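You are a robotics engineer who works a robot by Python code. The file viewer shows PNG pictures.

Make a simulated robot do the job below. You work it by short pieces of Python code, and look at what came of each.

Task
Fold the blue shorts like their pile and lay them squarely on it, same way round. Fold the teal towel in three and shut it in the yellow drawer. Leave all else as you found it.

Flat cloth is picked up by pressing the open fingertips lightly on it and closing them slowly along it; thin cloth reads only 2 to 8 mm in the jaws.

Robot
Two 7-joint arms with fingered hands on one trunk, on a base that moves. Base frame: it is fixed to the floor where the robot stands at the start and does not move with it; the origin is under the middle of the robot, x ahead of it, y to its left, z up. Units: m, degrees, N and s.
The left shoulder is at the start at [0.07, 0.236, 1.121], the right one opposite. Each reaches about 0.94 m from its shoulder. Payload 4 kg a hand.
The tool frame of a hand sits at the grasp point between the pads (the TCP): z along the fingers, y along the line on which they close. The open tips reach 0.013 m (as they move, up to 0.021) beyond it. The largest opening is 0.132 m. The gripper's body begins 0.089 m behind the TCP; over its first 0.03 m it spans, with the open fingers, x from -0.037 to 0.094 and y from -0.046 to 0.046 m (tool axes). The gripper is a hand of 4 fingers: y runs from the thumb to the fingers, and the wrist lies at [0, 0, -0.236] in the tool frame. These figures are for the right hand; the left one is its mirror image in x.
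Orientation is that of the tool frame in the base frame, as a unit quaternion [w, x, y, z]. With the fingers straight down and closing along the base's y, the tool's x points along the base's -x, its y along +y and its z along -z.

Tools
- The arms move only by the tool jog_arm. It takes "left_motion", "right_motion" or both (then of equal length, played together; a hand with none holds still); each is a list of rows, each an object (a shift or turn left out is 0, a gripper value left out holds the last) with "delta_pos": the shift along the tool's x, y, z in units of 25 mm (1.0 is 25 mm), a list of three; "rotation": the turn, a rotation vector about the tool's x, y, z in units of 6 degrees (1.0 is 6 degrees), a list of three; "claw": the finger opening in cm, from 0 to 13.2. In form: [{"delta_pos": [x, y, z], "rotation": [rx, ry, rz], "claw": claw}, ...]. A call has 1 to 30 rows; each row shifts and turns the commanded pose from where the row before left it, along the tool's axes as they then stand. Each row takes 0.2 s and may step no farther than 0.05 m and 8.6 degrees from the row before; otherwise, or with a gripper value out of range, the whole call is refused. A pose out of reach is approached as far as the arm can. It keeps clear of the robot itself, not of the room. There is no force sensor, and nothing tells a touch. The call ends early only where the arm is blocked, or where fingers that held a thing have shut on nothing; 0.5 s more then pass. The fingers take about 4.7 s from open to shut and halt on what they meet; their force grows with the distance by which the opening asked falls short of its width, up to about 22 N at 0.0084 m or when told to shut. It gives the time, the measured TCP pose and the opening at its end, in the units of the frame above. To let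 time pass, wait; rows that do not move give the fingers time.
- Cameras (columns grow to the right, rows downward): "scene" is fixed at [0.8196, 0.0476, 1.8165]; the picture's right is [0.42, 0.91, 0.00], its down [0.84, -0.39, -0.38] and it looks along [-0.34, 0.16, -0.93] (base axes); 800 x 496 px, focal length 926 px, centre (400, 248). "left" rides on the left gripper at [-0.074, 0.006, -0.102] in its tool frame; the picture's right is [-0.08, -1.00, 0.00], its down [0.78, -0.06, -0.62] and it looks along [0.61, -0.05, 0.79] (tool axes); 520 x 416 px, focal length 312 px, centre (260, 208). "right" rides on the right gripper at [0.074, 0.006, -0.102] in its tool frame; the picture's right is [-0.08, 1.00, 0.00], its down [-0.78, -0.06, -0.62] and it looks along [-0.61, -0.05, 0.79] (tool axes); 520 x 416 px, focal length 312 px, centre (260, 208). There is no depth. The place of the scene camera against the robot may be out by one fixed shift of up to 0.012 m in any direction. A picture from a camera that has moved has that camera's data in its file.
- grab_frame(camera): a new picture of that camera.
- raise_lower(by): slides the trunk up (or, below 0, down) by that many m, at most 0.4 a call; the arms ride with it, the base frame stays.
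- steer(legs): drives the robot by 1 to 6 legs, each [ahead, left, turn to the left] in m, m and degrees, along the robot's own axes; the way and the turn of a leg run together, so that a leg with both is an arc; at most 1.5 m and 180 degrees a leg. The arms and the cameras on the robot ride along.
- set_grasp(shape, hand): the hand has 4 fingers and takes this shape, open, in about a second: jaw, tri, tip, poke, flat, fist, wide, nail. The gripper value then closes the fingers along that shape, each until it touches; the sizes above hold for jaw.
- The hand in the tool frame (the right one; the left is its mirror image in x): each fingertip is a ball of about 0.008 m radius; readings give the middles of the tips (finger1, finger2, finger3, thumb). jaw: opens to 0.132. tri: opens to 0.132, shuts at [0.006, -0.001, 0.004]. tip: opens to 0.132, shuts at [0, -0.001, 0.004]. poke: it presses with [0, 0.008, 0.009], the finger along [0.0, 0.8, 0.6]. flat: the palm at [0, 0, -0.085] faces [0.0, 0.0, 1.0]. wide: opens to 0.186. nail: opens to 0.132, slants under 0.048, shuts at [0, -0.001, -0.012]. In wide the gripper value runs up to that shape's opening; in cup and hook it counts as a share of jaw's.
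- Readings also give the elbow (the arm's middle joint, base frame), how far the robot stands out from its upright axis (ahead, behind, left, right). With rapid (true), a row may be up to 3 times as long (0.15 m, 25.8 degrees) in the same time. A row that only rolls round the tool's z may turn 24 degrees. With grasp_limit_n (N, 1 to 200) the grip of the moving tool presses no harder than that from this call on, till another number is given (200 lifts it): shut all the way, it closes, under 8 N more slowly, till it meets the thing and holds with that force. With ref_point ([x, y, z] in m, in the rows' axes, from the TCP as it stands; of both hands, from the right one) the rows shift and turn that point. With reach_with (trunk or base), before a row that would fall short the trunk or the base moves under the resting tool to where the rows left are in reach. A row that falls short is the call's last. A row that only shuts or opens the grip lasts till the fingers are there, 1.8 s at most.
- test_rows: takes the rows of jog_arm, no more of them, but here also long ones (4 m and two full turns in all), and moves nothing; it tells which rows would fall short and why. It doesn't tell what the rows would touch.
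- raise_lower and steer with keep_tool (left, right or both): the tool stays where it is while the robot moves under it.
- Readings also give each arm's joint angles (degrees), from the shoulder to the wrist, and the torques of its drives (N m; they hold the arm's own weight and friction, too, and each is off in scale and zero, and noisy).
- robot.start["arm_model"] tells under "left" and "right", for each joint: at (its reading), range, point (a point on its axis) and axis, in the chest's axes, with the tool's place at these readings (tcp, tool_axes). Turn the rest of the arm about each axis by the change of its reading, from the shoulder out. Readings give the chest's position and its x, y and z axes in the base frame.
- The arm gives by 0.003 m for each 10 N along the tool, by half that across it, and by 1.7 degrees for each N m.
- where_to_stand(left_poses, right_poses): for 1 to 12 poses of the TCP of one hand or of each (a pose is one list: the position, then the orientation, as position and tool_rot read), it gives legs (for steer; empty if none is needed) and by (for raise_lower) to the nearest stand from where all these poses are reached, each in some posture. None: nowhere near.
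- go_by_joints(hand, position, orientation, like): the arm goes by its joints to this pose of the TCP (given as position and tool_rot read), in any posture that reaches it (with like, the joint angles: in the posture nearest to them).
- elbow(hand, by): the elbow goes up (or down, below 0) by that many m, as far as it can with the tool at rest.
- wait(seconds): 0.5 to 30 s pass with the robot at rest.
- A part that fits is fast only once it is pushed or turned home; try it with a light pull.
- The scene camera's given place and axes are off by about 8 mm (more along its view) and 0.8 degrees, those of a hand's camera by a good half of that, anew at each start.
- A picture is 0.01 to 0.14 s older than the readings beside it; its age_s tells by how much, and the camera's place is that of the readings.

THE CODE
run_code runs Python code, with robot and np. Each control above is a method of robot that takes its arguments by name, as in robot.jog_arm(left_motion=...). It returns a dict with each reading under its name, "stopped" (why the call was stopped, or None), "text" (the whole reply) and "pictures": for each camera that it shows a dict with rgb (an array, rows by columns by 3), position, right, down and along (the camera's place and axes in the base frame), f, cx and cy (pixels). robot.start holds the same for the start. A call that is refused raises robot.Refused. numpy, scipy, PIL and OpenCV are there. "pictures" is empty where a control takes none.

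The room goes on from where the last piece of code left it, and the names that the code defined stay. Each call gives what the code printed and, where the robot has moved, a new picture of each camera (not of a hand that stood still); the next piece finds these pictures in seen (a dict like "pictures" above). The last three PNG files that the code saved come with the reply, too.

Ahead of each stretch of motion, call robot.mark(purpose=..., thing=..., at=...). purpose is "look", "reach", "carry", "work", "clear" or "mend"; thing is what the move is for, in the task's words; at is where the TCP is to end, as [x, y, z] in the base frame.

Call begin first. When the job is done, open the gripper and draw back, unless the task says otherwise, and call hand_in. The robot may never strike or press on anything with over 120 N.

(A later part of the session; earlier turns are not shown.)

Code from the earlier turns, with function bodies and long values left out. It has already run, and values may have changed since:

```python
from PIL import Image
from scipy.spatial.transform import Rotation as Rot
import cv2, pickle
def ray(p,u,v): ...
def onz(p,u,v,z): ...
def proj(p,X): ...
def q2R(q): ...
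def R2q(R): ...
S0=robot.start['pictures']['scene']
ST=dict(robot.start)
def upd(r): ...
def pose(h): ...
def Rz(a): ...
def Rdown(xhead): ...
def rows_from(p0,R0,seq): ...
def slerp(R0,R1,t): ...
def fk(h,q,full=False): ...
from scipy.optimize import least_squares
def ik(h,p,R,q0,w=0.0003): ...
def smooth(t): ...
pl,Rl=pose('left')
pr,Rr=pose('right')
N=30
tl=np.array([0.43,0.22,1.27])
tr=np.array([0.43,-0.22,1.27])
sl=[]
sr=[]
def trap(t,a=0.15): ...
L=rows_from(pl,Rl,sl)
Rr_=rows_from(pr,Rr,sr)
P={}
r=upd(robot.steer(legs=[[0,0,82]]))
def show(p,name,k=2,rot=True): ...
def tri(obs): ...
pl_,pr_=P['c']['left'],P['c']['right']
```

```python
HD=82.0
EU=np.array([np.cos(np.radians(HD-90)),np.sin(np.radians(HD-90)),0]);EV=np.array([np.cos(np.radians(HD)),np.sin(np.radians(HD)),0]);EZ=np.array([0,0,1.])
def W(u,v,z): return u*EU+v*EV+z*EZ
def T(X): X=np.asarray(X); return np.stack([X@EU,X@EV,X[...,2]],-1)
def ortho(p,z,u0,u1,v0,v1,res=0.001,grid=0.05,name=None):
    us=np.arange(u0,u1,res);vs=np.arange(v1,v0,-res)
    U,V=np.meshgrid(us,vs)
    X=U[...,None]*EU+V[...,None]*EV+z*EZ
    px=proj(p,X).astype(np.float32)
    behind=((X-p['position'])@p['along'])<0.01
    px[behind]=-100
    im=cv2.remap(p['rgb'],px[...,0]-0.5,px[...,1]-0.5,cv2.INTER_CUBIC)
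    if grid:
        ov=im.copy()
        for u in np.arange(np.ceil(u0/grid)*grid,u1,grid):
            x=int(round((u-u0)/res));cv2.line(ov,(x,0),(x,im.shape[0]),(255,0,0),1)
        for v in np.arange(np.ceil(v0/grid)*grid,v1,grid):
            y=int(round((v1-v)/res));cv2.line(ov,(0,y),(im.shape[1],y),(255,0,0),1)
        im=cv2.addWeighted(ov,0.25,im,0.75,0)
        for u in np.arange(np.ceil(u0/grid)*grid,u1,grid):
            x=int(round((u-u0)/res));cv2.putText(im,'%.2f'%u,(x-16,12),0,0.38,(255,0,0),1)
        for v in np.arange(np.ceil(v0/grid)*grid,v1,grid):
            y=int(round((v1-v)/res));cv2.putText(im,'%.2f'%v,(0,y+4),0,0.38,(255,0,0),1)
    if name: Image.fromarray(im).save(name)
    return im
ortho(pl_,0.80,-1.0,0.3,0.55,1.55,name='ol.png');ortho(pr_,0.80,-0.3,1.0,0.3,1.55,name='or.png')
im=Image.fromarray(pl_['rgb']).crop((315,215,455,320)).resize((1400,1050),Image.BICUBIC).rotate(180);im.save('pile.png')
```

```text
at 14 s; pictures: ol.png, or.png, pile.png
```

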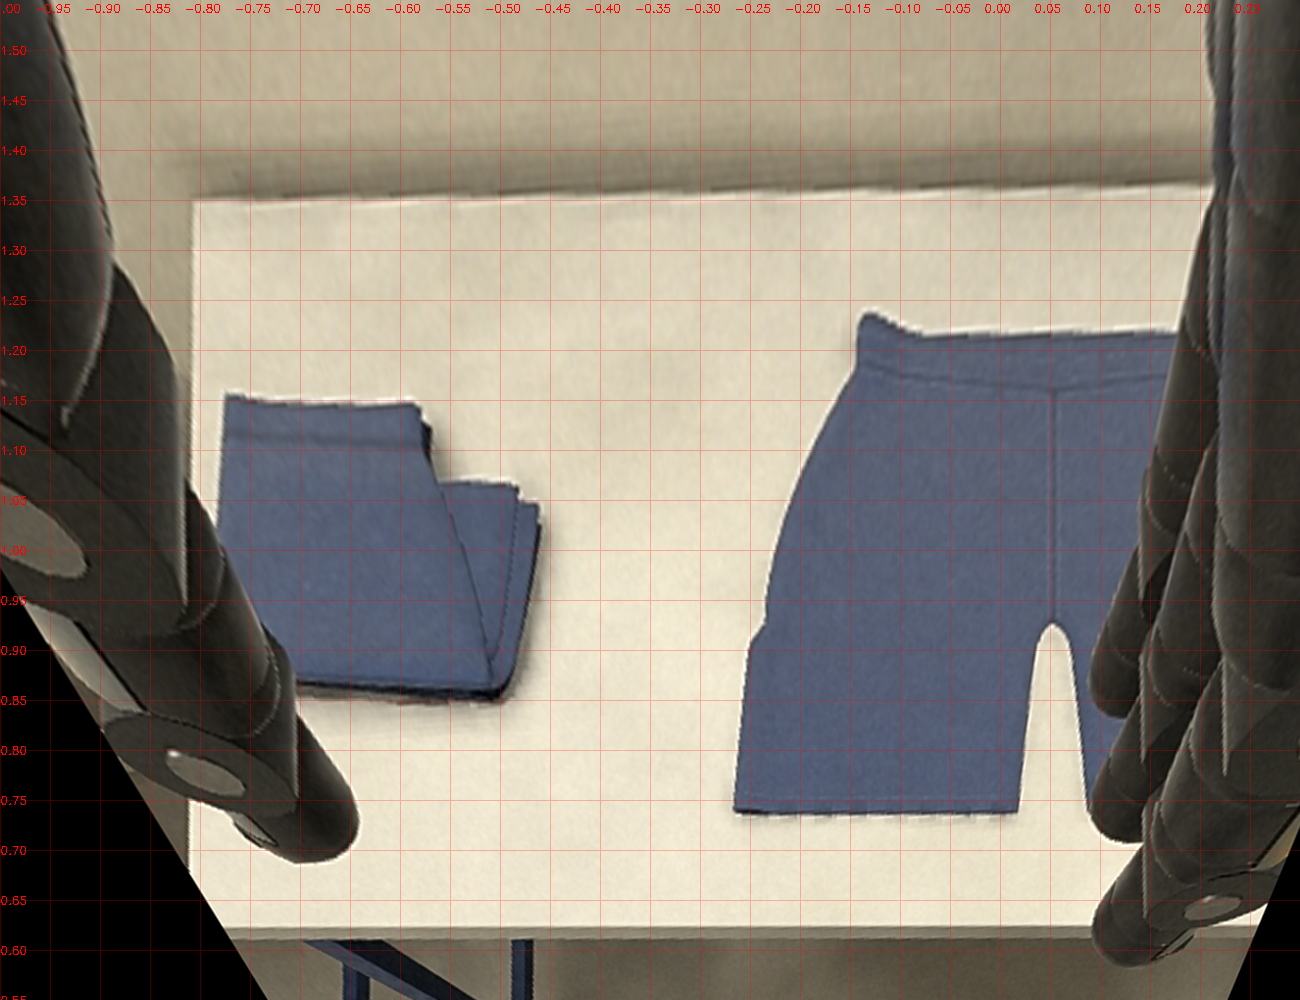

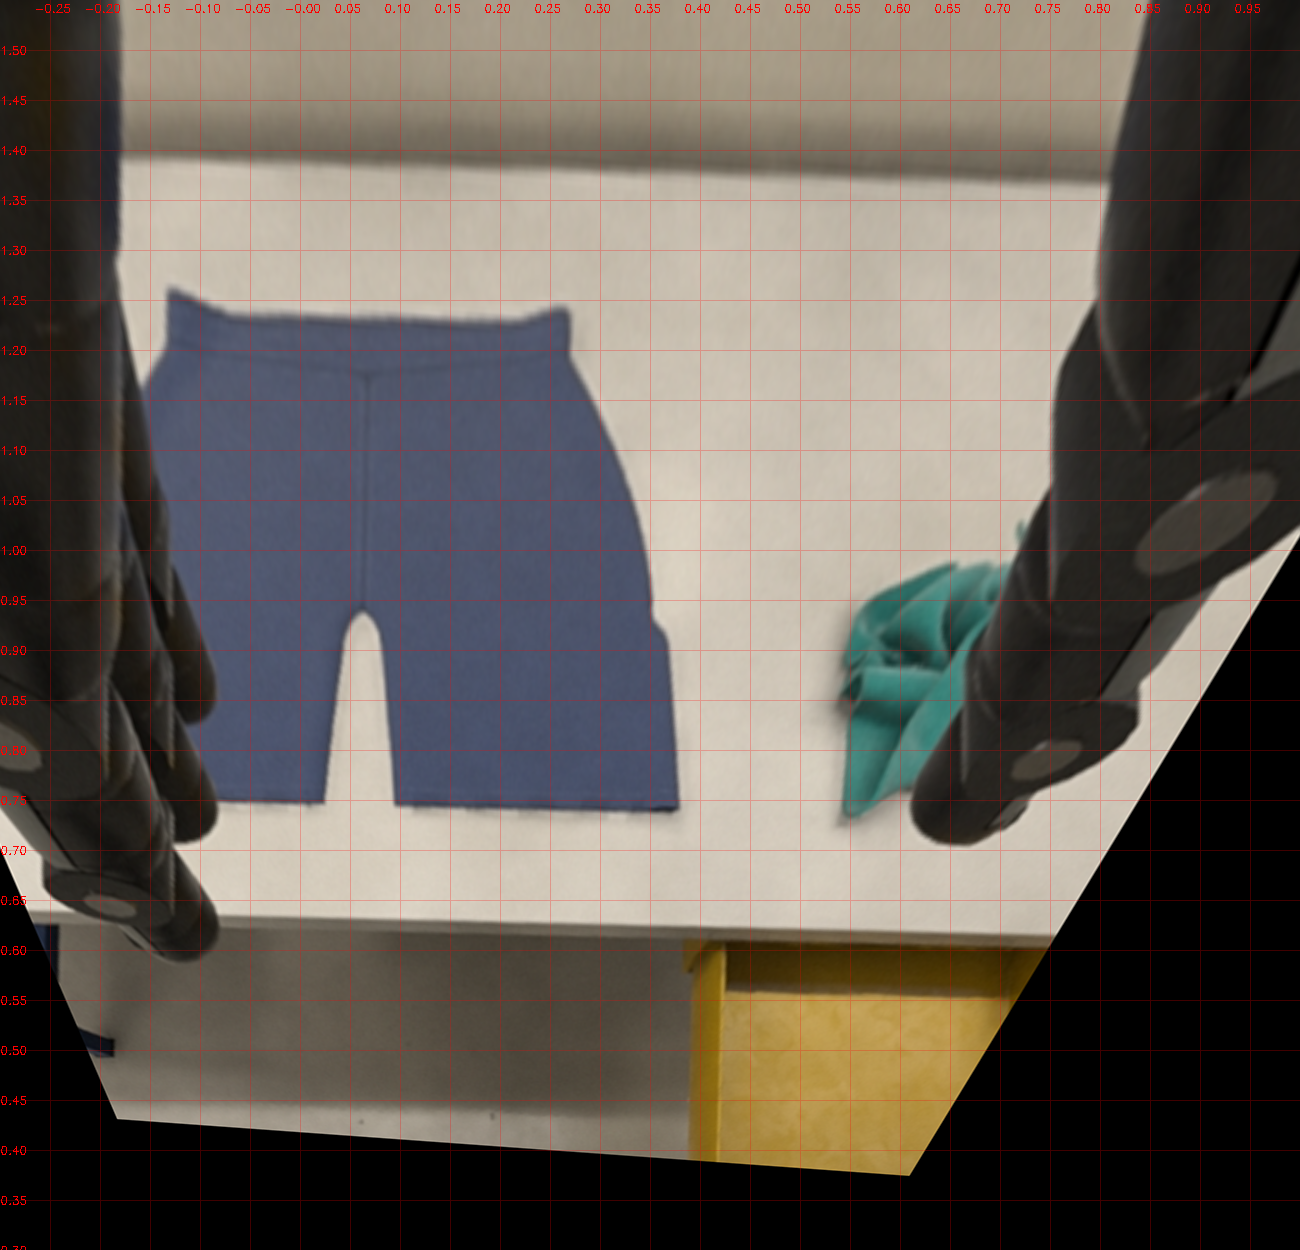

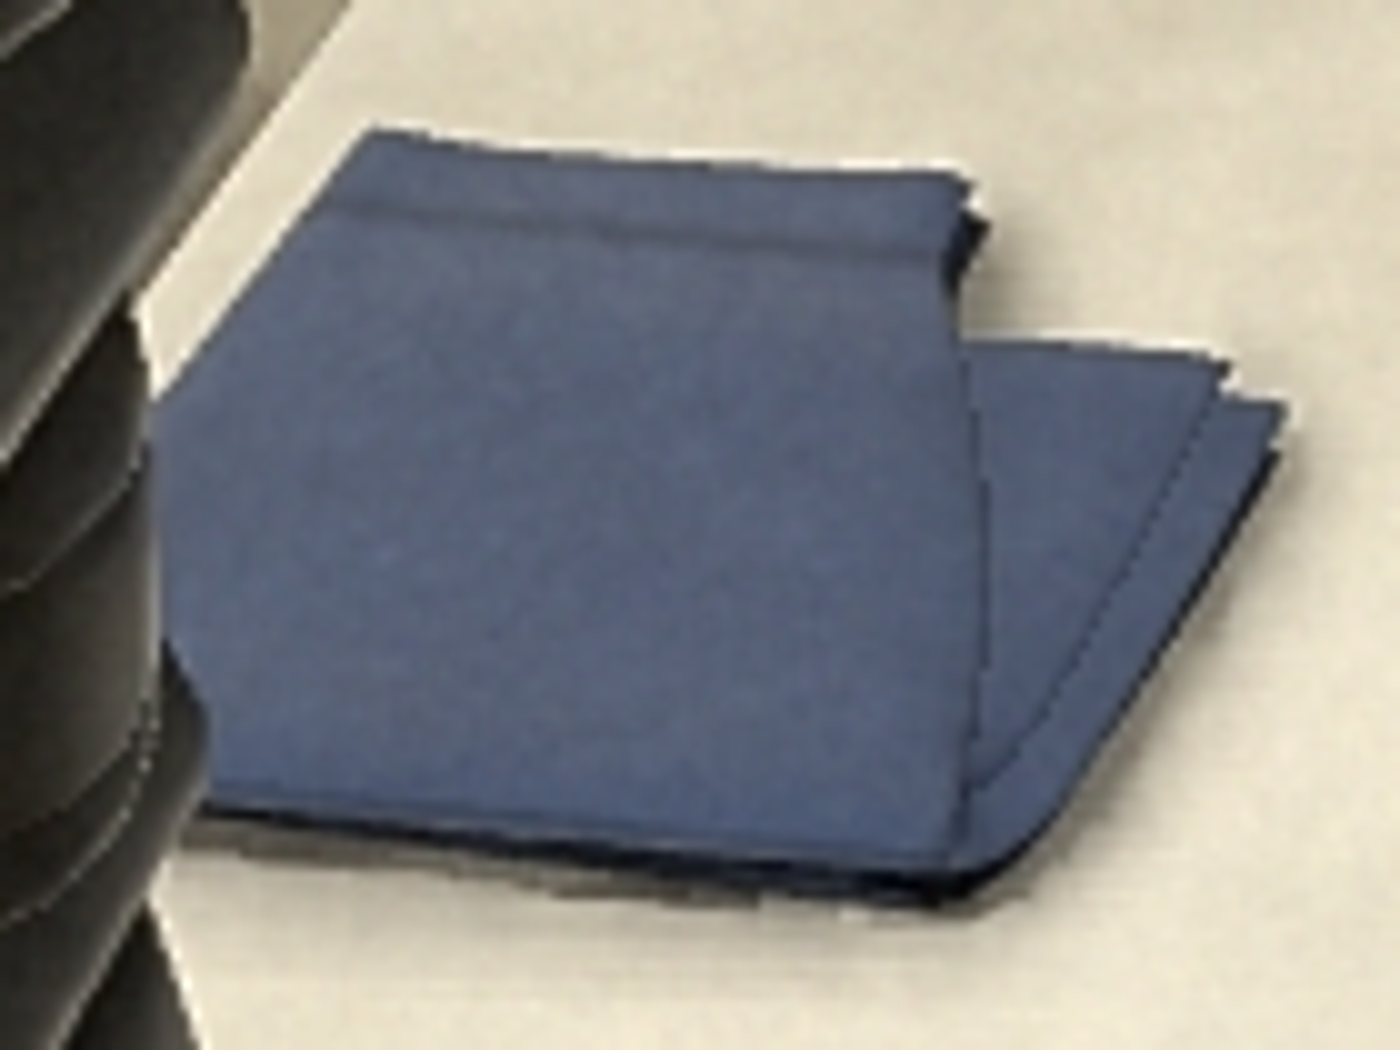

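```python
print('legs',T(onz(pl_,384,68,0)),T(onz(pl_,466,70,0)))
Sc=P['c']['scene']
for px in [(160,262),(176,270),(148,153),(105,290),(110,280)]: print('col',T(onz(Sc,*px,0.28)))
for px in [(347,235),(320,138),(222,93),(176,367),(295,335)]: print('base',T(onz(Sc,*px,0.25)))
RT=np.stack([EU,EV,EZ],1)   # table->base
def chestR(psi): return Rz(HD-psi)
def Rtool(h,look,tilt=0,roll=0):
    # look: heading (deg, table frame, 0=+u, 90=+v) in which the hand camera looks; tilt>0: fingers lean toward 'look'
    hd=look+HD-90
    R=Rdown(hd if h=='left' else hd+180)
    d=np.array([np.cos(np.radians(hd)),np.sin(np.radians(hd)),0]); ax=np.cross(d,EZ)
    return Rot.from_rotvec(ax*np.radians(tilt)).as_matrix()@R@Rot.from_euler('x',roll,degrees=True).as_matrix()
print(T(Rtool('left',0,30)[:,2]),T(Rtool('right',0,30)[:,2]))
def segd(a,b,c,d):
    t=np.linspace(0,1,12)[:,None];A=a+(b-a)*t;B=c+(d-c)*t
    return np.min(np.linalg.norm(A[:,None]-B[None],axis=2))
def links(h,q):
    p,R,pts=fk(h,q,True); return [(pts[1],pts[3]),(pts[3],pts[4]),(pts[4],pts[5]),(pts[5],p)]
def evalst(u0,v0,psi,zc,items):
    C=chestR(psi);c=W(u0,v0,zc);out=[];qs={}
    for h,p,R in items:
        q,e1,e2=ik(h,C.T@(p-c),C.T@R,np.array([100,30,-115,100,-60,10,60.]))
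        qs[h]=q;out.append((h,q.round(0).tolist(),round(e1,3),round(e2,1),(C.T@(p-c)).round(2).tolist()))
    d=min(segd(*a,*b) for a in links('left',qs['left']) for b in links('right',qs['right']))
    return out,round(d,3)
for st in [(-0.35,0.45,30),(-0.38,0.45,40),(-0.3,0.42,20),(-0.4,0.5,45)]:
    print(st,*evalst(*st,1.15,[('left',W(-0.125,1.175,0.81),Rtool('left',0)),('right',W(-0.245,0.785,0.81),Rtool('right',0))]),sep='\n   ')
    for sft in (0.3,0.4):
      for tl_ in (0,-25):
        print(' end',sft,tl_,*evalst(st[0]+sft,st[1],st[2],1.15,[('left',W(0.24,1.175,0.83),Rtool('left',0,tl_)),('right',W(0.36,0.785,0.83),Rtool('right',0,tl_))]),sep='  ')
```

```text
legs [-0.7572  0.6544  0.    ] [-1.0997  0.6353  0.    ]
col [ 0.1072 -0.0738  0.28  ]
col [ 0.1305 -0.0496  0.28  ]
col [-0.115  -0.0522  0.28  ]
col [ 0.1312 -0.1768  0.28  ]
col [ 0.1152 -0.1651  0.28  ]
base [0.141 0.261 0.25 ]
base [-0.069  0.266  0.25 ]
base [-0.2217  0.108   0.25  ]
base [ 0.2945 -0.0903  0.25  ]
base [0.2985 0.1219 0.25  ]
[ 0.5    0.    -0.866] [ 0.5    0.    -0.866]
(-0.35, 0.45, 30)
   [('left', [94.0, -4.0, -147.0, 24.0, -60.0, 52.0, -18.0], np.float64(0.009), np.float64(1.8), [0.74, 0.17, -0.34]), ('right', [96.0, -3.0, -100.0, 110.0, -78.0, 2.0, 172.0], np.float64(0.0), np.float64(0.0), [0.34, 0.08, -0.34])]
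   0.126
 end  0.3  0  [('left', [95.0, -8.0, -147.0, 23.0, -56.0, 52.0, -12.0], np.float64(0.027), np.float64(5.4), [0.77, 0.11, -0.32]), ('right', [111.0, 35.0, -121.0, 109.0, -67.0, 11.0, 132.0], np.float64(0.0), np.float64(0.0), [0.5, -0.19, -0.32])]  0.313
 end  0.3  -25  [('left', [95.0, -15.0, -147.0, 24.0, -76.0, 41.0, -22.0], np.float64(0.077), np.float64(16.0), [0.77, 0.11, -0.32]), ('right', [102.0, 45.0, -114.0, 97.0, -64.0, 30.0, 114.0], np.float64(0.0), np.float64(0.0), [0.5, -0.19, -0.32])]  0.314
 end  0.4  0  [('left', [98.0, 0.0, -147.0, 32.0, -60.0, 52.0, -18.0], np.float64(0.0), np.float64(0.0), [0.72, 0.2, -0.32]), ('right', [111.0, 24.0, -118.0, 116.0, -65.0, 9.0, 149.0], np.float64(0.0), np.float64(0.0), [0.45, -0.1, -0.32])]  0.305
 end  0.4  -25  [('left', [94.0, -10.0, -147.0, 24.0, -83.0, 40.0, -31.0], np.float64(0.045), np.float64(9.4), [0.72, 0.2, -0.32]), ('right', [98.0, 41.0, -107.0, 109.0, -61.0, 22.0, 130.0], np.float64(0.0), np.float64(0.0), [0.45, -0.1, -0.32])]  0.306
(-0.38, 0.45, 40)
   [('left', [97.0, 7.0, -145.0, 32.0, -61.0, 48.0, -15.0], np.float64(0.0), np.float64(0.0), [0.72, 0.27, -0.34]), ('right', [105.0, -10.0, -108.0, 105.0, -67.0, 9.0, 165.0], np.float64(0.0), np.float64(0.0), [0.34, 0.11, -0.34])]
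   0.151
 end  0.3  0  [('left', [95.0, 0.0, -147.0, 23.0, -60.0, 52.0, -13.0], np.float64(0.017), np.float64(3.4), [0.76, 0.22, -0.32]), ('right', [109.0, 22.0, -120.0, 96.0, -65.0, 16.0, 123.0], np.float64(0.0), np.float64(0.0), [0.54, -0.12, -0.32])]  0.314
 end  0.3  -25  [('left', [95.0, -6.0, -147.0, 24.0, -79.0, 41.0, -23.0], np.float64(0.068), np.float64(14.2), [0.76, 0.22, -0.32]), ('right', [103.0, 28.0, -118.0, 82.0, -62.0, 38.0, 107.0], np.float64(0.0), np.float64(0.0), [0.54, -0.12, -0.32])]  0.314
 end  0.4  0  [('left', [101.0, 16.0, -133.0, 42.0, -69.0, 36.0, -21.0], np.float64(0.0), np.float64(0.0), [0.7, 0.3, -0.32]), ('right', [110.0, 14.0, -117.0, 105.0, -64.0, 13.0, 139.0], np.float64(0.0), np.float64(0.0), [0.48, -0.05, -0.32])]  0.339
 end  0.4  -25  [('left', [95.0, 0.0, -147.0, 28.0, -84.0, 40.0, -29.0], np.float64(0.034), np.float64(7.7), [0.7, 0.3, -0.32]), ('right', [100.0, 27.0, -110.0, 96.0, -60.0, 29.0, 123.0], np.float64(0.0), np.float64(0.0), [0.48, -0.05, -0.32])]  0.315
(-0.3, 0.42, 20)
   [('left', [93.0, -10.0, -147.0, 23.0, -55.0, 51.0, -19.0], np.float64(0.027), np.float64(5.4), [0.77, 0.09, -0.34]), ('right', [90.0, 0.0, -95.0, 104.0, -84.0, 0.0, 172.0], np.float64(0.009), np.float64(2.3), [0.36, 0.07, -0.34])]
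   0.094
 end  0.3  0  [('left', [95.0, -14.0, -147.0, 22.0, -52.0, 51.0, -13.0], np.float64(0.044), np.float64(8.6), [0.79, 0.03, -0.32]), ('right', [112.0, 41.0, -121.0, 116.0, -68.0, 8.0, 142.0], np.float64(0.0), np.float64(0.0), [0.47, -0.21, -0.32])]  0.299
 end  0.3  -25  [('left', [95.0, -20.0, -147.0, 24.0, -72.0, 39.0, -24.0], np.float64(0.091), np.float64(18.6), [0.79, 0.03, -0.32]), ('right', [100.0, 56.0, -110.0, 107.0, -64.0, 24.0, 123.0], np.float64(0.0), np.float64(0.0), [0.47, -0.21, -0.32])]  0.303
 end  0.4  0  [('left', [96.0, -7.0, -147.0, 24.0, -59.0, 52.0, -24.0], np.float64(0.018), np.float64(3.8), [0.76, 0.13, -0.32]), ('right', [111.0, 28.0, -117.0, 120.0, -66.0, 8.0, 159.0], np.float64(0.0), np.float64(0.0), [0.43, -0.12, -0.32])]  0.276
 end  0.4  -25  [('left', [94.0, -15.0, -147.0, 23.0, -78.0, 38.0, -33.0], np.float64(0.061), np.float64(12.6), [0.76, 0.13, -0.32]), ('right', [95.0, 49.0, -104.0, 116.0, -61.0, 16.0, 139.0], np.float64(0.0), np.float64(0.0), [0.43, -0.12, -0.32])]  0.291
(-0.4, 0.5, 45)
   [('left', [101.0, 22.0, -126.0, 55.0, -69.0, 26.0, -10.0], np.float64(0.0), np.float64(0.0), [0.67, 0.28, -0.34]), ('right', [106.0, -9.0, -108.0, 113.0, -66.0, 7.0, 166.0], np.float64(0.0), np.float64(0.0), [0.31, 0.09, -0.34])]
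   0.219
 end  0.3  0  [('left', [99.0, 5.0, -143.0, 34.0, -63.0, 47.0, -9.0], np.float64(0.0), np.float64(0.0), [0.72, 0.24, -0.32]), ('right', [110.0, 23.0, -121.0, 99.0, -65.0, 15.0, 120.0], np.float64(0.0), np.float64(0.0), [0.53, -0.12, -0.32])]  0.338
 end  0.3  -25  [('left', [95.0, -5.0, -147.0, 26.0, -84.0, 43.0, -21.0], np.float64(0.05), np.float64(10.6), [0.72, 0.24, -0.32]), ('right', [104.0, 27.0, -120.0, 83.0, -63.0, 39.0, 103.0], np.float64(0.0), np.float64(0.0), [0.53, -0.12, -0.32])]  0.322
 end  0.4  0  [('left', [105.0, 29.0, -126.0, 65.0, -69.0, 24.0, -9.0], np.float64(0.0), np.float64(0.0), [0.65, 0.31, -0.32]), ('right', [111.0, 16.0, -117.0, 110.0, -64.0, 12.0, 137.0], np.float64(0.0), np.float64(0.0), [0.46, -0.05, -0.32])]  0.38
 end  0.4  -25  [('left', [99.0, 4.0, -147.0, 38.0, -84.0, 42.0, -21.0], np.float64(0.016), np.float64(4.3), [0.65, 0.31, -0.32]), ('right', [101.0, 28.0, -112.0, 99.0, -60.0, 29.0, 119.0], np.float64(0.0), np.float64(0.0), [0.46, -0.05, -0.32])]  0.334
at 14 s; pictures: none, as the robot has not moved
```

```python
print('foot',T(onz(pl_,380,66.7,0)),T(onz(pl_,376.7,77.7,0)))
def base():
    x,y,hd=ST['robot x, y, heading']; t=T(np.array([x,y,0.])); return t[0],t[1],HD-hd
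def leg_to(u,v,psi):
    x,y,hd=ST['robot x, y, heading']
    d=Rz(-hd)@(W(u,v,0)-np.array([x,y,0])); th=np.radians((HD-psi)-hd)
    if abs(th)<1e-4: return [float(d[0]),float(d[1]),0.]
    V=np.array([[np.sin(th),-(1-np.cos(th))],[1-np.cos(th),np.sin(th)]])/th
    a=np.linalg.solve(V,d[:2]); return [float(a[0]),float(a[1]),float(np.degrees(th))]
def brief():
    print('t',ST['t'],'stopped',ST['stopped'],'base',np.round(base(),3),'chest z',ST['chest position'][2])
    for h in('left','right'):
        p,R=pose(h); print(h,T(p),'z-axis',T(R[:,2]).round(3),'open',ST[h+'_opening'],'q',ST[h+'_joint angles'],'\n    tq',ST[h+'_joint torques'],'tips',ST[h+'_fingertips'])
robot.mark(purpose='reach',thing='blue shorts',at=W(-0.62,0.72,1.06).tolist())
upd(robot.raise_lower(by=-0.2))
upd(robot.steer(legs=[leg_to(-0.40,0.29,0)]))
brief()
```

```text
foot [-0.7391  0.6508  0.    ] [-0.7389  0.6944  0.    ]
t 20.6 stopped None base [-0.406  0.284  0.   ] chest z 1.1705
left [-0.6217  0.7104  1.0732] z-axis [-0.003  0.003 -1.   ] open 0.1318 q [-24.8, 142.7, 47.7, 122.2, -67.7, 42.4, 73.9] 
    tq [14.04, 2.84, 4.46, -4.31, 0.11, -0.14, -0.17] tips [[-0.0232, 0.0739, 0.0054], [0.0002, 0.0735, 0.0052], [0.0234, 0.0736, 0.0046], [-0.0002, -0.0756, 0.0035]]
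right [-0.1812  0.71    1.0705] z-axis [-0.005  0.007 -1.   ] open 0.1319 q [147.8, 42.1, -122.2, 121.9, -77.2, 39.1, 72.4] 
    tq [7.28, -4.75, 5.29, -2.21, 0.44, 0.2, 0.0] tips [[0.0237, 0.074, 0.0051], [-0.0005, 0.0744, 0.0048], [-0.0232, 0.0742, 0.0052], [-0.0003, -0.0753, 0.0038]]
at 21 s; pictures: scene, right, left
```

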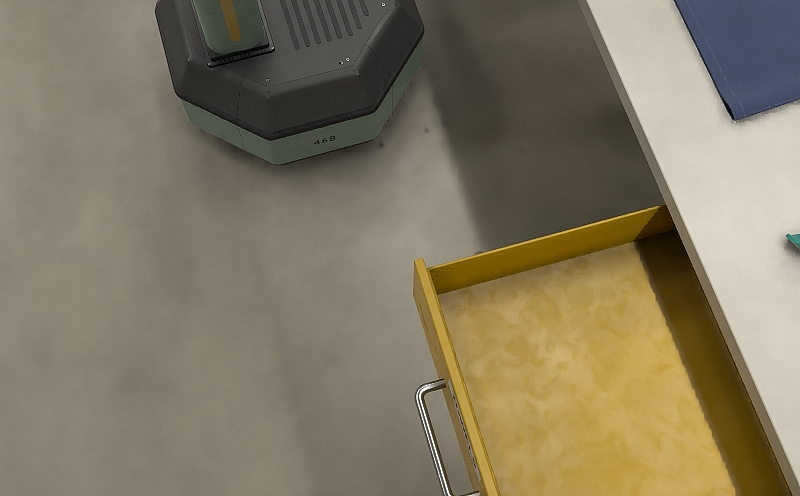

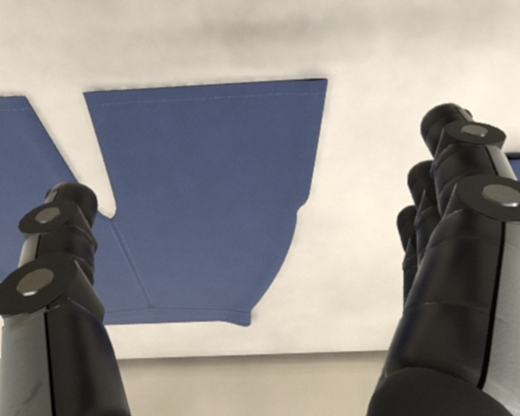

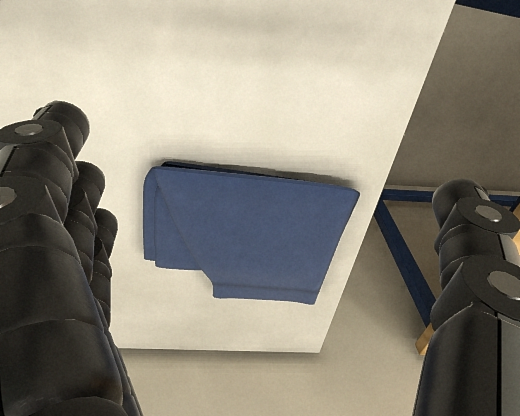

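```python
P['d']=dict(seen)
def crop(p,x0,y0,x1,y1,k,name,gamma=1.0,step=10):
    a=p['rgb'][y0:y1,x0:x1]
    a=(255*(a/255.)**gamma).astype(np.uint8)
    im=cv2.resize(a,None,fx=k,fy=k,interpolation=cv2.INTER_CUBIC)
    for x in range((x0//step+1)*step,x1,step):
        X=(x-x0)*k;cv2.line(im,(X,0),(X,8),(255,0,0),1);cv2.putText(im,str(x),(X-12,20),0,0.35,(255,0,0),1)
    for y in range((y0//step+1)*step,y1,step):
        Y=(y-y0)*k;cv2.line(im,(0,Y),(8,Y),(255,0,0),1);cv2.putText(im,str(y),(10,Y+4),0,0.35,(255,0,0),1)
    Image.fromarray(im).save(name)
crop(P['d']['left'],130,145,380,320,6,'a.png',0.7)
crop(P['d']['right'],0,60,350,345,4,'b.png',0.8)
crop(P['c']['left'],315,215,455,345,8,'c.png',0.7)
```

```text
at 21 s; pictures: a.png, b.png, c.png
```

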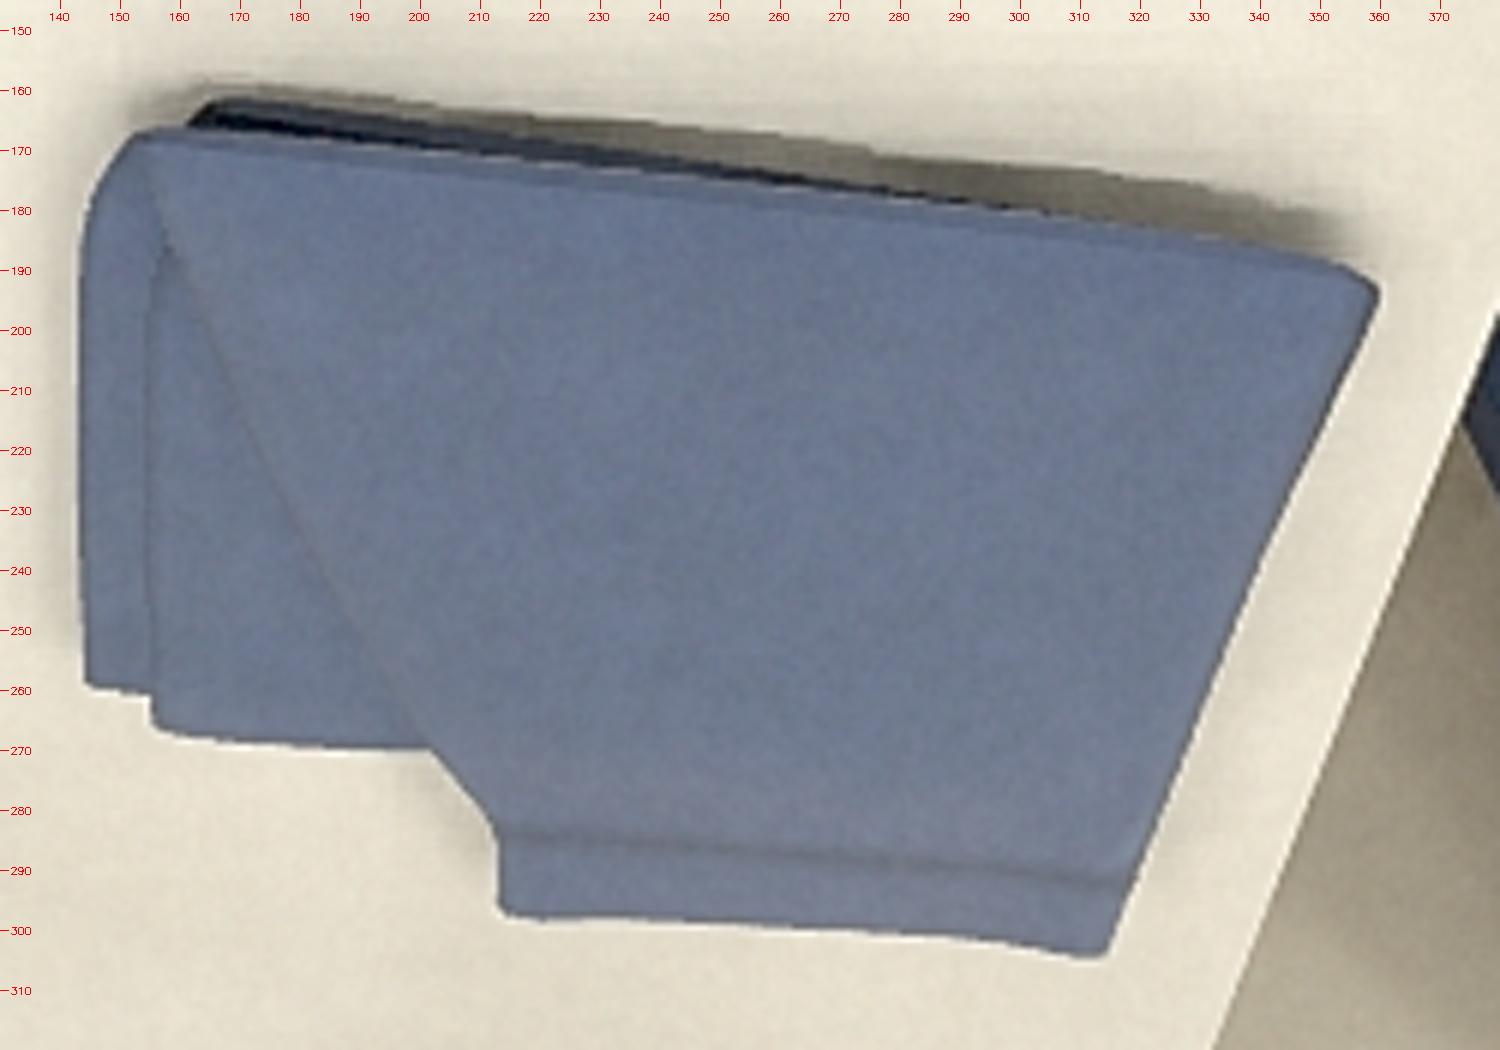

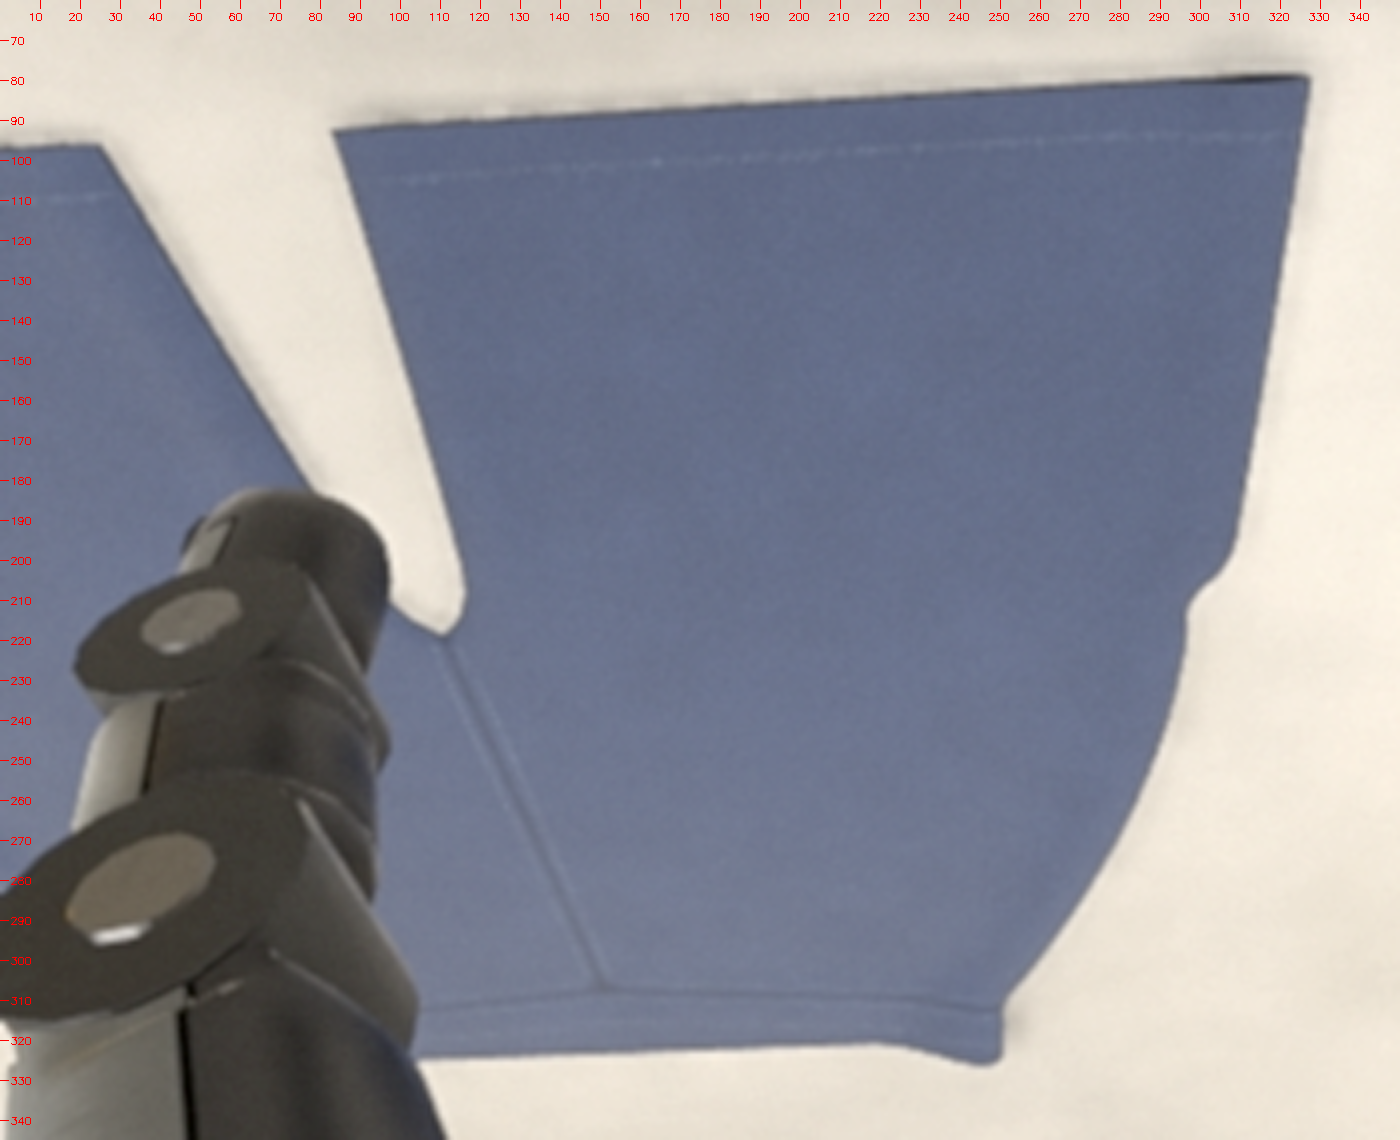

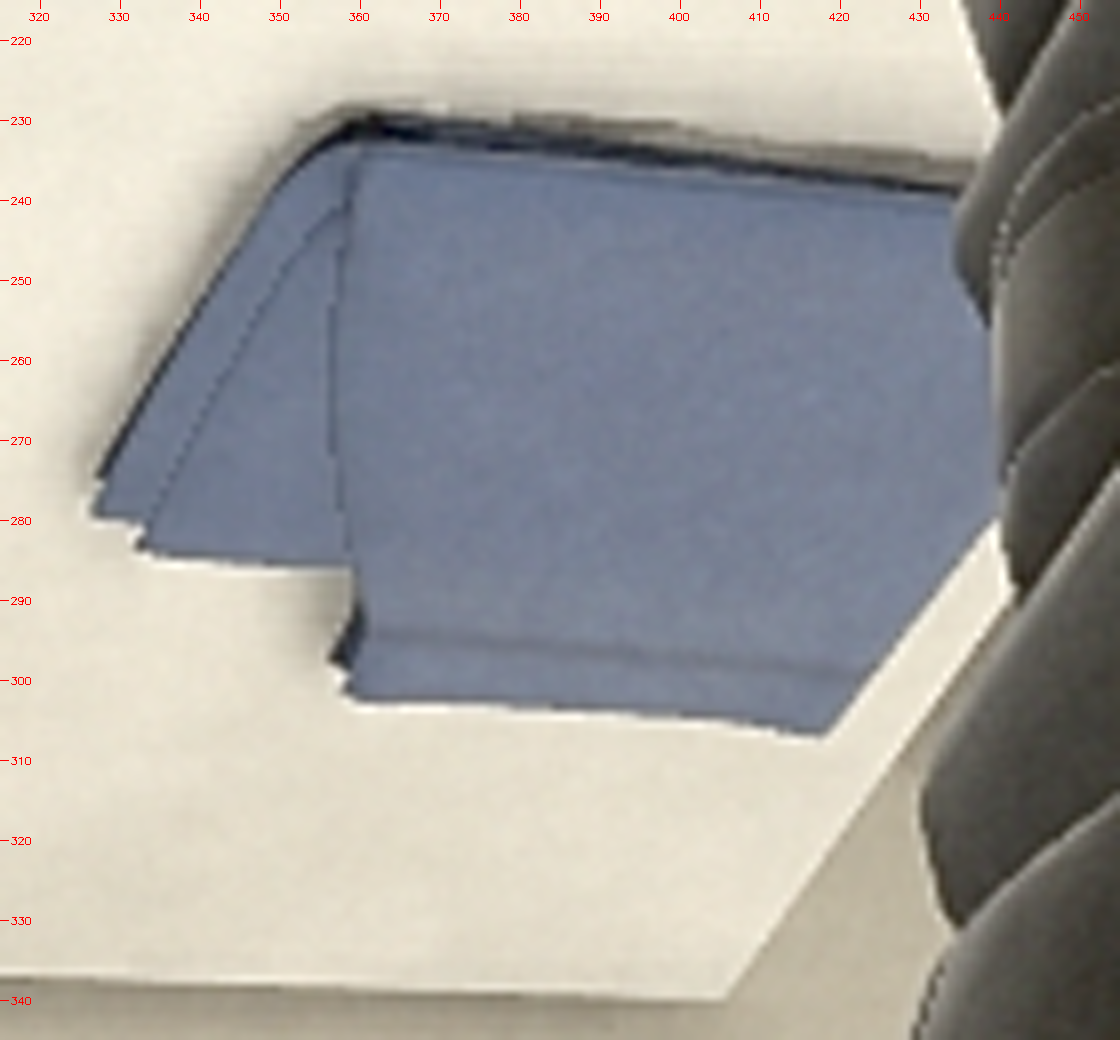

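```python
crop(P['c']['left'],95,160,285,325,6,'a.png',0.8)
crop(P['c']['right'],100,165,420,325,5,'b.png',0.8)
crop(P['c']['scene'],660,0,800,270,4,'c.png',0.8)
```

```text
at 21 s; pictures: a.png, b.png, c.png
```

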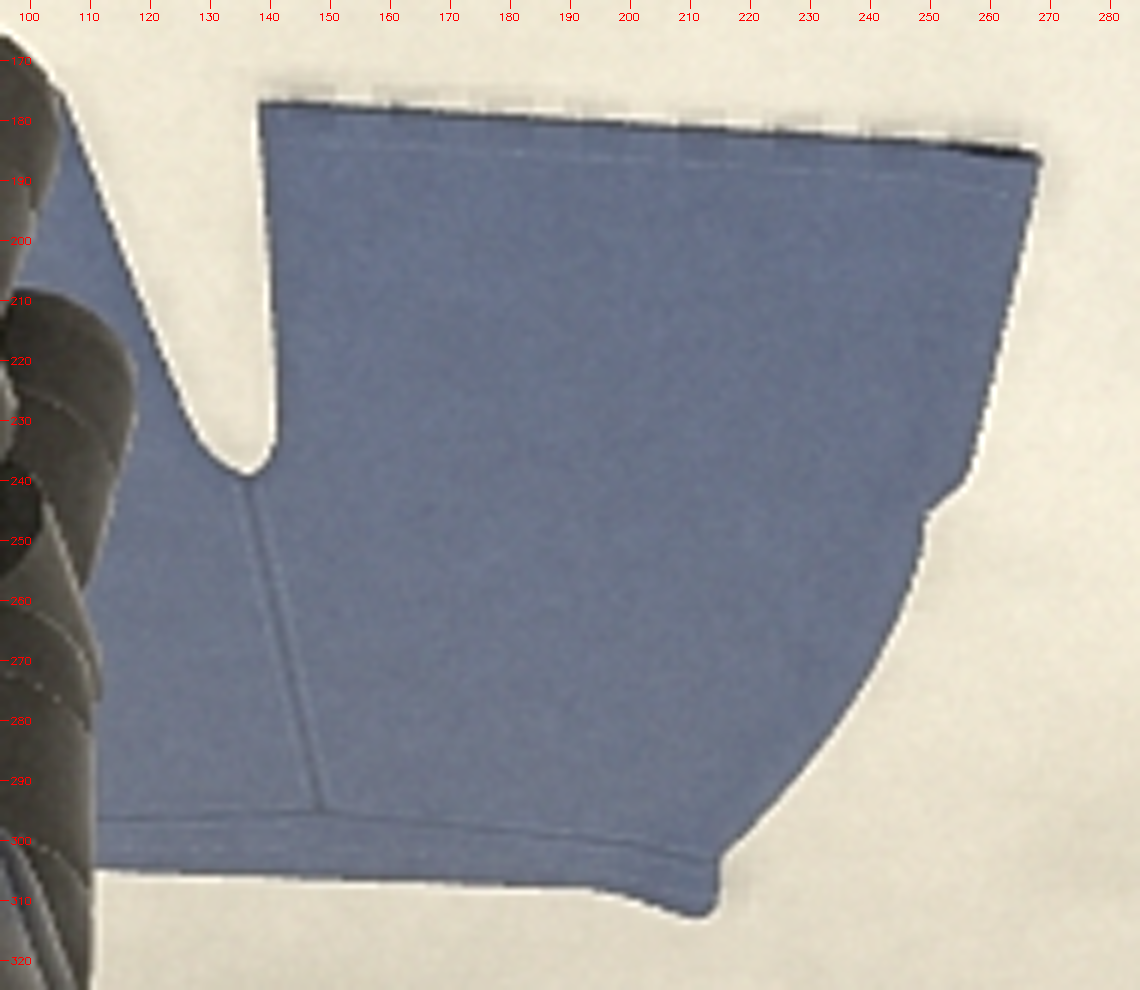

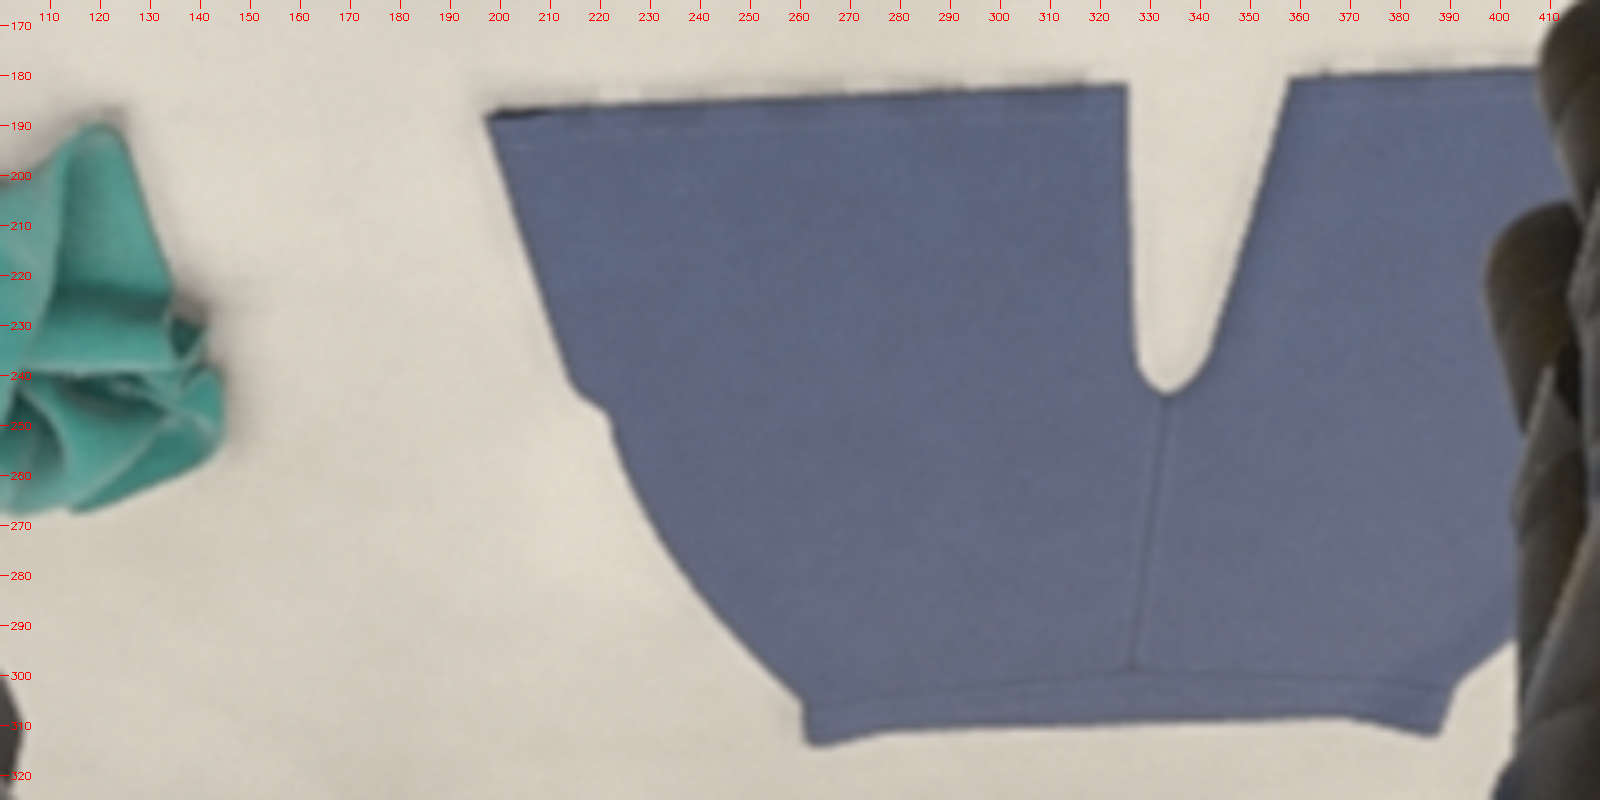

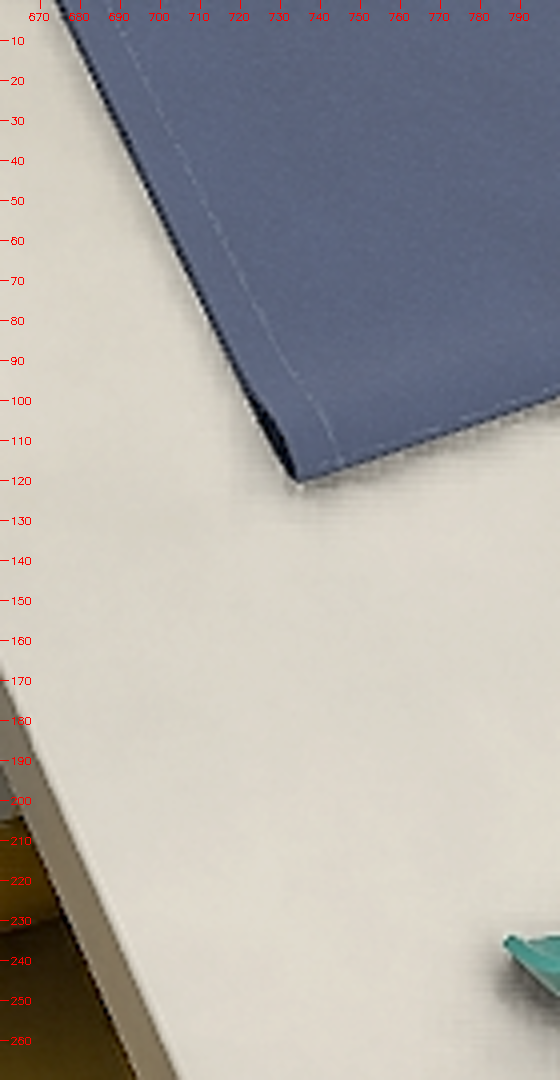

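```python
cL,cR,cS,dL,dR=P['c']['left'],P['c']['right'],P['c']['scene'],P['d']['left'],P['d']['right']
def edge_v(p,x,y0,y1):
    g=p['rgb'][y0:y1,x-2:x+3].astype(float).mean((1,2)); d=np.abs(np.diff(g)); i=np.argmax(d); lo=max(i-1,0);w=d[lo:i+2]
    return (x+0.5,y0+1+(np.arange(lo,lo+len(w))*w).sum()/w.sum())
def edge_h(p,y,x0,x1):
    g=p['rgb'][y-1:y+2,x0:x1].astype(float).mean((0,2)); d=np.abs(np.diff(g)); i=np.argmax(d); lo=max(i-1,0);w=d[lo:i+2]
    return (x0+1+(np.arange(lo,lo+len(w))*w).sum()/w.sum(),y+0.5)
front=[('left',cL,edge_v(cL,x,int(119+x*0.067)-4,int(119+x*0.067)+6)) for x in (100,200,300,400,500)]+[('right',cR,edge_v(cR,x,int(148-x*0.045)-4,int(148-x*0.045)+5)) for x in (10,100,200,300,400)]+[('scene',cS,edge_h(cS,y,int(587+y*0.458)-5,int(587+y*0.458)+6)) for y in (20,150,300,440)]
back=[('left',cL,edge_v(cL,x,326,346)) for x in (130,250,390)]+[('right',cR,edge_v(cR,x,330,348)) for x in (130,250,370)]+[('left',dL,edge_v(dL,x,343,360)) for x in (130,220,310)]+[('right',dR,edge_v(dR,x,346,364)) for x in (130,250,370)]
print([np.round(f[2],1).tolist() for f in front]);print([np.round(f[2],1).tolist() for f in back])
for n,p,px in [('S',cS,(380.5,144.5)),('S',cS,(426.5,130)),('L',cL,(237.7,13.7)),('L',cL,(153.3,12)),('R',cR,(359.3,11.3)),('R',cR,(275,22.7))]: print(n,T(onz(p,*px,0)))
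OBS={
'hemLO':([('left',cL,268.7,186),('right',dR,327.5,79)],(0.005,0.003)),
'hemLI':([('left',cL,138,176.5),('right',cR,358,180.3),('right',dR,83,92.5)],(0.003,0.002)),
'hemRI':([('right',cR,325.8,181.5),('right',dR,25,96)],(0.003,0.002)),
'crotch':([('left',cL,136.3,239.3),('right',cR,333.5,244),('right',dR,111,219)],(0.003,0.002)),
'Tj':([('left',cL,148.7,295.2),('right',cR,326.5,298.3),('right',dR,151,307)],(0.005,0.002)),
'wnL':([('left',cL,215.3,303.3),('right',cR,391,302.5),('right',dR,251,311)],(0.008,0.005)),
'snL':([('left',cL,249.5,245.5),('right',dR,297,211)],(0.005,0.003)),
'hemRO':([('right',cR,197,188),('scene',cS,734.5,120.5)],(0.005,0.003)),
'tcorner':([('left',cL,405.5,340),('left',dL,319.5,353)],(0,0.0005)),
'pWL':([('left',cL,418.3,307.3),('left',dL,314,304.5)],(0.03,0.05)),
'pWR':([('left',cL,358,302),('left',dL,213.3,297.3)],(0.03,0.05)),
'pH1':([('left',cL,332,283.5),('left',dL,155.3,266)],(0.03,0.05)),
'pH2':([('left',cL,326.3,279.3),('left',dL,144.3,259.3)],(0.03,0.05)),
'fA':([('scene',cS,380.5,144.5),('left',cL,237.7,13.7),('right',cR,359.3,11.3)],None),
'fB':([('scene',cS,426.5,130),('left',cL,153.3,12),('right',cR,275,22.7)],None),
}
def corr(p,c):
    M=np.stack([p['right'],p['down'],p['along']],1); M2=M@Rot.from_rotvec(c[:3]).as_matrix()
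    q=dict(p);q['right'],q['down'],q['along']=M2.T;q['position']=p['position']+M@c[3:];return q
def BA(OBS,front,back,ztprior=None):
    names=list(OBS);ci={'left':0,'right':1,'scene':2}
    x0=np.r_[np.zeros(18),0.80,0.62,1.37,0]
    for n in names:
        o=OBS[n][0][0];x0=np.r_[x0,onz(o[1],o[2],o[3],0.8 if OBS[n][1] else 0)]
    def f(x):
        C=x[:18].reshape(3,6);zt,vf,vb,sl=x[18:22];r=[]
        for k in range(3):
            s=1.7 if k==2 else 1; r+=list(C[k,:3]/np.radians(0.4*s))+list(C[k,3:]/(0.003*s))
        if ztprior: r.append((zt-ztprior[0])/ztprior[1])
        for i,n in enumerate(names):
            X=x[22+3*i:25+3*i]
            for c,p,u,v in OBS[n][0]: r+=list((proj(corr(p,C[ci[c]]),X)-[u,v])/(0.8 if c!='scene' else 1.5))
            pr=OBS[n][1]
            r.append((X[2]-zt-pr[0])/pr[1] if pr else X[2]/0.002)
        for lst,v0,sg in((front,vf,0.002),(back,vb,0.004)):
            for c,p,px in lst:
                t=T(onz(corr(p,C[ci[c]]),*px,zt)); r.append((t[1]-v0-sl*t[0])/sg)
        return np.array(r)
    R_=least_squares(f,x0,loss='soft_l1',x_scale=0.01);x=R_.x
    cov=np.linalg.inv(R_.jac.T@R_.jac)
    print('cost',R_.cost,'n',len(R_.fun),'zt,vf,vb,slope',x[18:22],'sd zt',np.sqrt(cov[18,18]))
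    CC={c:x[6*k:6*k+6] for c,k in ci.items()}
    for c in CC: print(c,np.degrees(CC[c][:3]),CC[c][3:])
    PT={n:T(x[22+3*i:25+3*i]) for i,n in enumerate(names)}
    for n in PT: print(n,PT[n])
    return CC,PT,x[18]
CC,PT,ZT=BA(OBS,front,back)
```

```text
[[100.5, 125.9], [200.5, 133.0], [300.5, 140.1], [400.5, 147.2], [500.5, 154.1], [10.5, 147.9], [100.5, 143.9], [200.5, 139.2], [300.5, 134.9], [400.5, 130.1], [595.3, 20.5], [652.3, 150.5], [720.1, 300.5], [787.2, 440.5]]
[[130.5, 331.0], [250.5, 335.1], [390.5, 339.4], [130.5, 340.7], [250.5, 337.3], [370.5, 334.2], [130.5, 348.3], [220.5, 350.4], [310.5, 352.7], [130.5, 358.7], [250.5, 354.8], [370.5, 350.8]]
S [-0.1536  0.4071  0.    ]
S [-0.1589  0.5159  0.    ]
L [-0.1468  0.5099  0.    ]
L [0.1686 0.5293 0.    ]
R [-0.1525  0.5315  0.    ]
R [0.1637 0.5458 0.    ]
cost 144.6992165829124 n 131 zt,vf,vb,slope [ 0.7997  0.6265  1.3679 -0.0189] sd zt 0.0032575544620059983
left [-0.2907 -0.2147  1.0922] [-0.006   0.0019  0.0011]
right [ 0.4655  0.0257 -0.2436] [ 0.0019  0.0001 -0.0014]
scene [-0.3783  5.8529 -0.2402] [-0.1017  0.0009  0.0594]
hemLO [-0.2592  0.7429  0.8049]
hemLI [0.0234 0.7365 0.8028]
hemRI [0.0926 0.7352 0.8029]
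crotch [0.0616 0.9261 0.803 ]
Tj [0.0654 1.1527 0.805 ]
wnL [-0.1306  1.1832  0.8057]
snL [-0.2243  0.9319  0.8045]
hemRO [0.3759 0.7348 0.8027]
tcorner [-0.8003  1.3838  0.7997]
pWL [-0.7441  1.1455  0.8266]
pWR [-0.5546  1.1288  0.8267]
pH1 [-0.4608  1.0495  0.8239]
pH2 [-0.4433  1.0385  0.8193]
fA [-0.1505  0.5168 -0.0004]
fB [0.1617 0.5309 0.0006]
at 21 s; pictures: none, as the robot has not moved
```

```python
OBS['fA']=([('scene',cS,426.5,130),('left',cL,237.7,13.7),('right',cR,359.3,11.3)],None)
OBS['fB']=([('left',cL,153.3,12),('right',cR,275,22.7)],None)
CC,PT,ZT=BA(OBS,front,back)
def cp(c,p=None): return corr(p if p is not None else seen[c],CC[c])
ortho(cp('left',dL),0.83,-0.9,-0.35,0.75,1.25,res=0.0005,name='a.png');
```

```text
cost 8.222026661857672 n 129 zt,vf,vb,slope [ 0.7998  0.6263  1.3689 -0.0174] sd zt 0.003147902917898282
left [-0.3914 -0.1982  1.0056] [-0.0051  0.0004  0.0017]
right [ 0.3715  0.0392 -0.2962] [ 0.003  -0.0009 -0.0011]
scene [-0.0973  0.0895  0.5947] [-0.0012 -0.0004  0.0002]
hemLO [-0.2602  0.7427  0.8049]
hemLI [0.0221 0.7366 0.8027]
hemRI [0.0913 0.7354 0.8028]
crotch [0.0602 0.9262 0.8031]
Tj [0.0639 1.1531 0.8051]
wnL [-0.1321  1.1832  0.8059]
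snL [-0.2255  0.9315  0.8045]
hemRO [0.3731 0.7317 0.8042]
tcorner [-0.8019  1.3831  0.7998]
pWL [-0.7451  1.144   0.8269]
pWR [-0.5559  1.128   0.8268]
pH1 [-0.4621  1.049   0.8239]
pH2 [-0.4446  1.038   0.8192]
fA [-0.1522  0.5191  0.0002]
fB [0.1635 0.534  0.0001]
at 21 s; pictures: a.png
```

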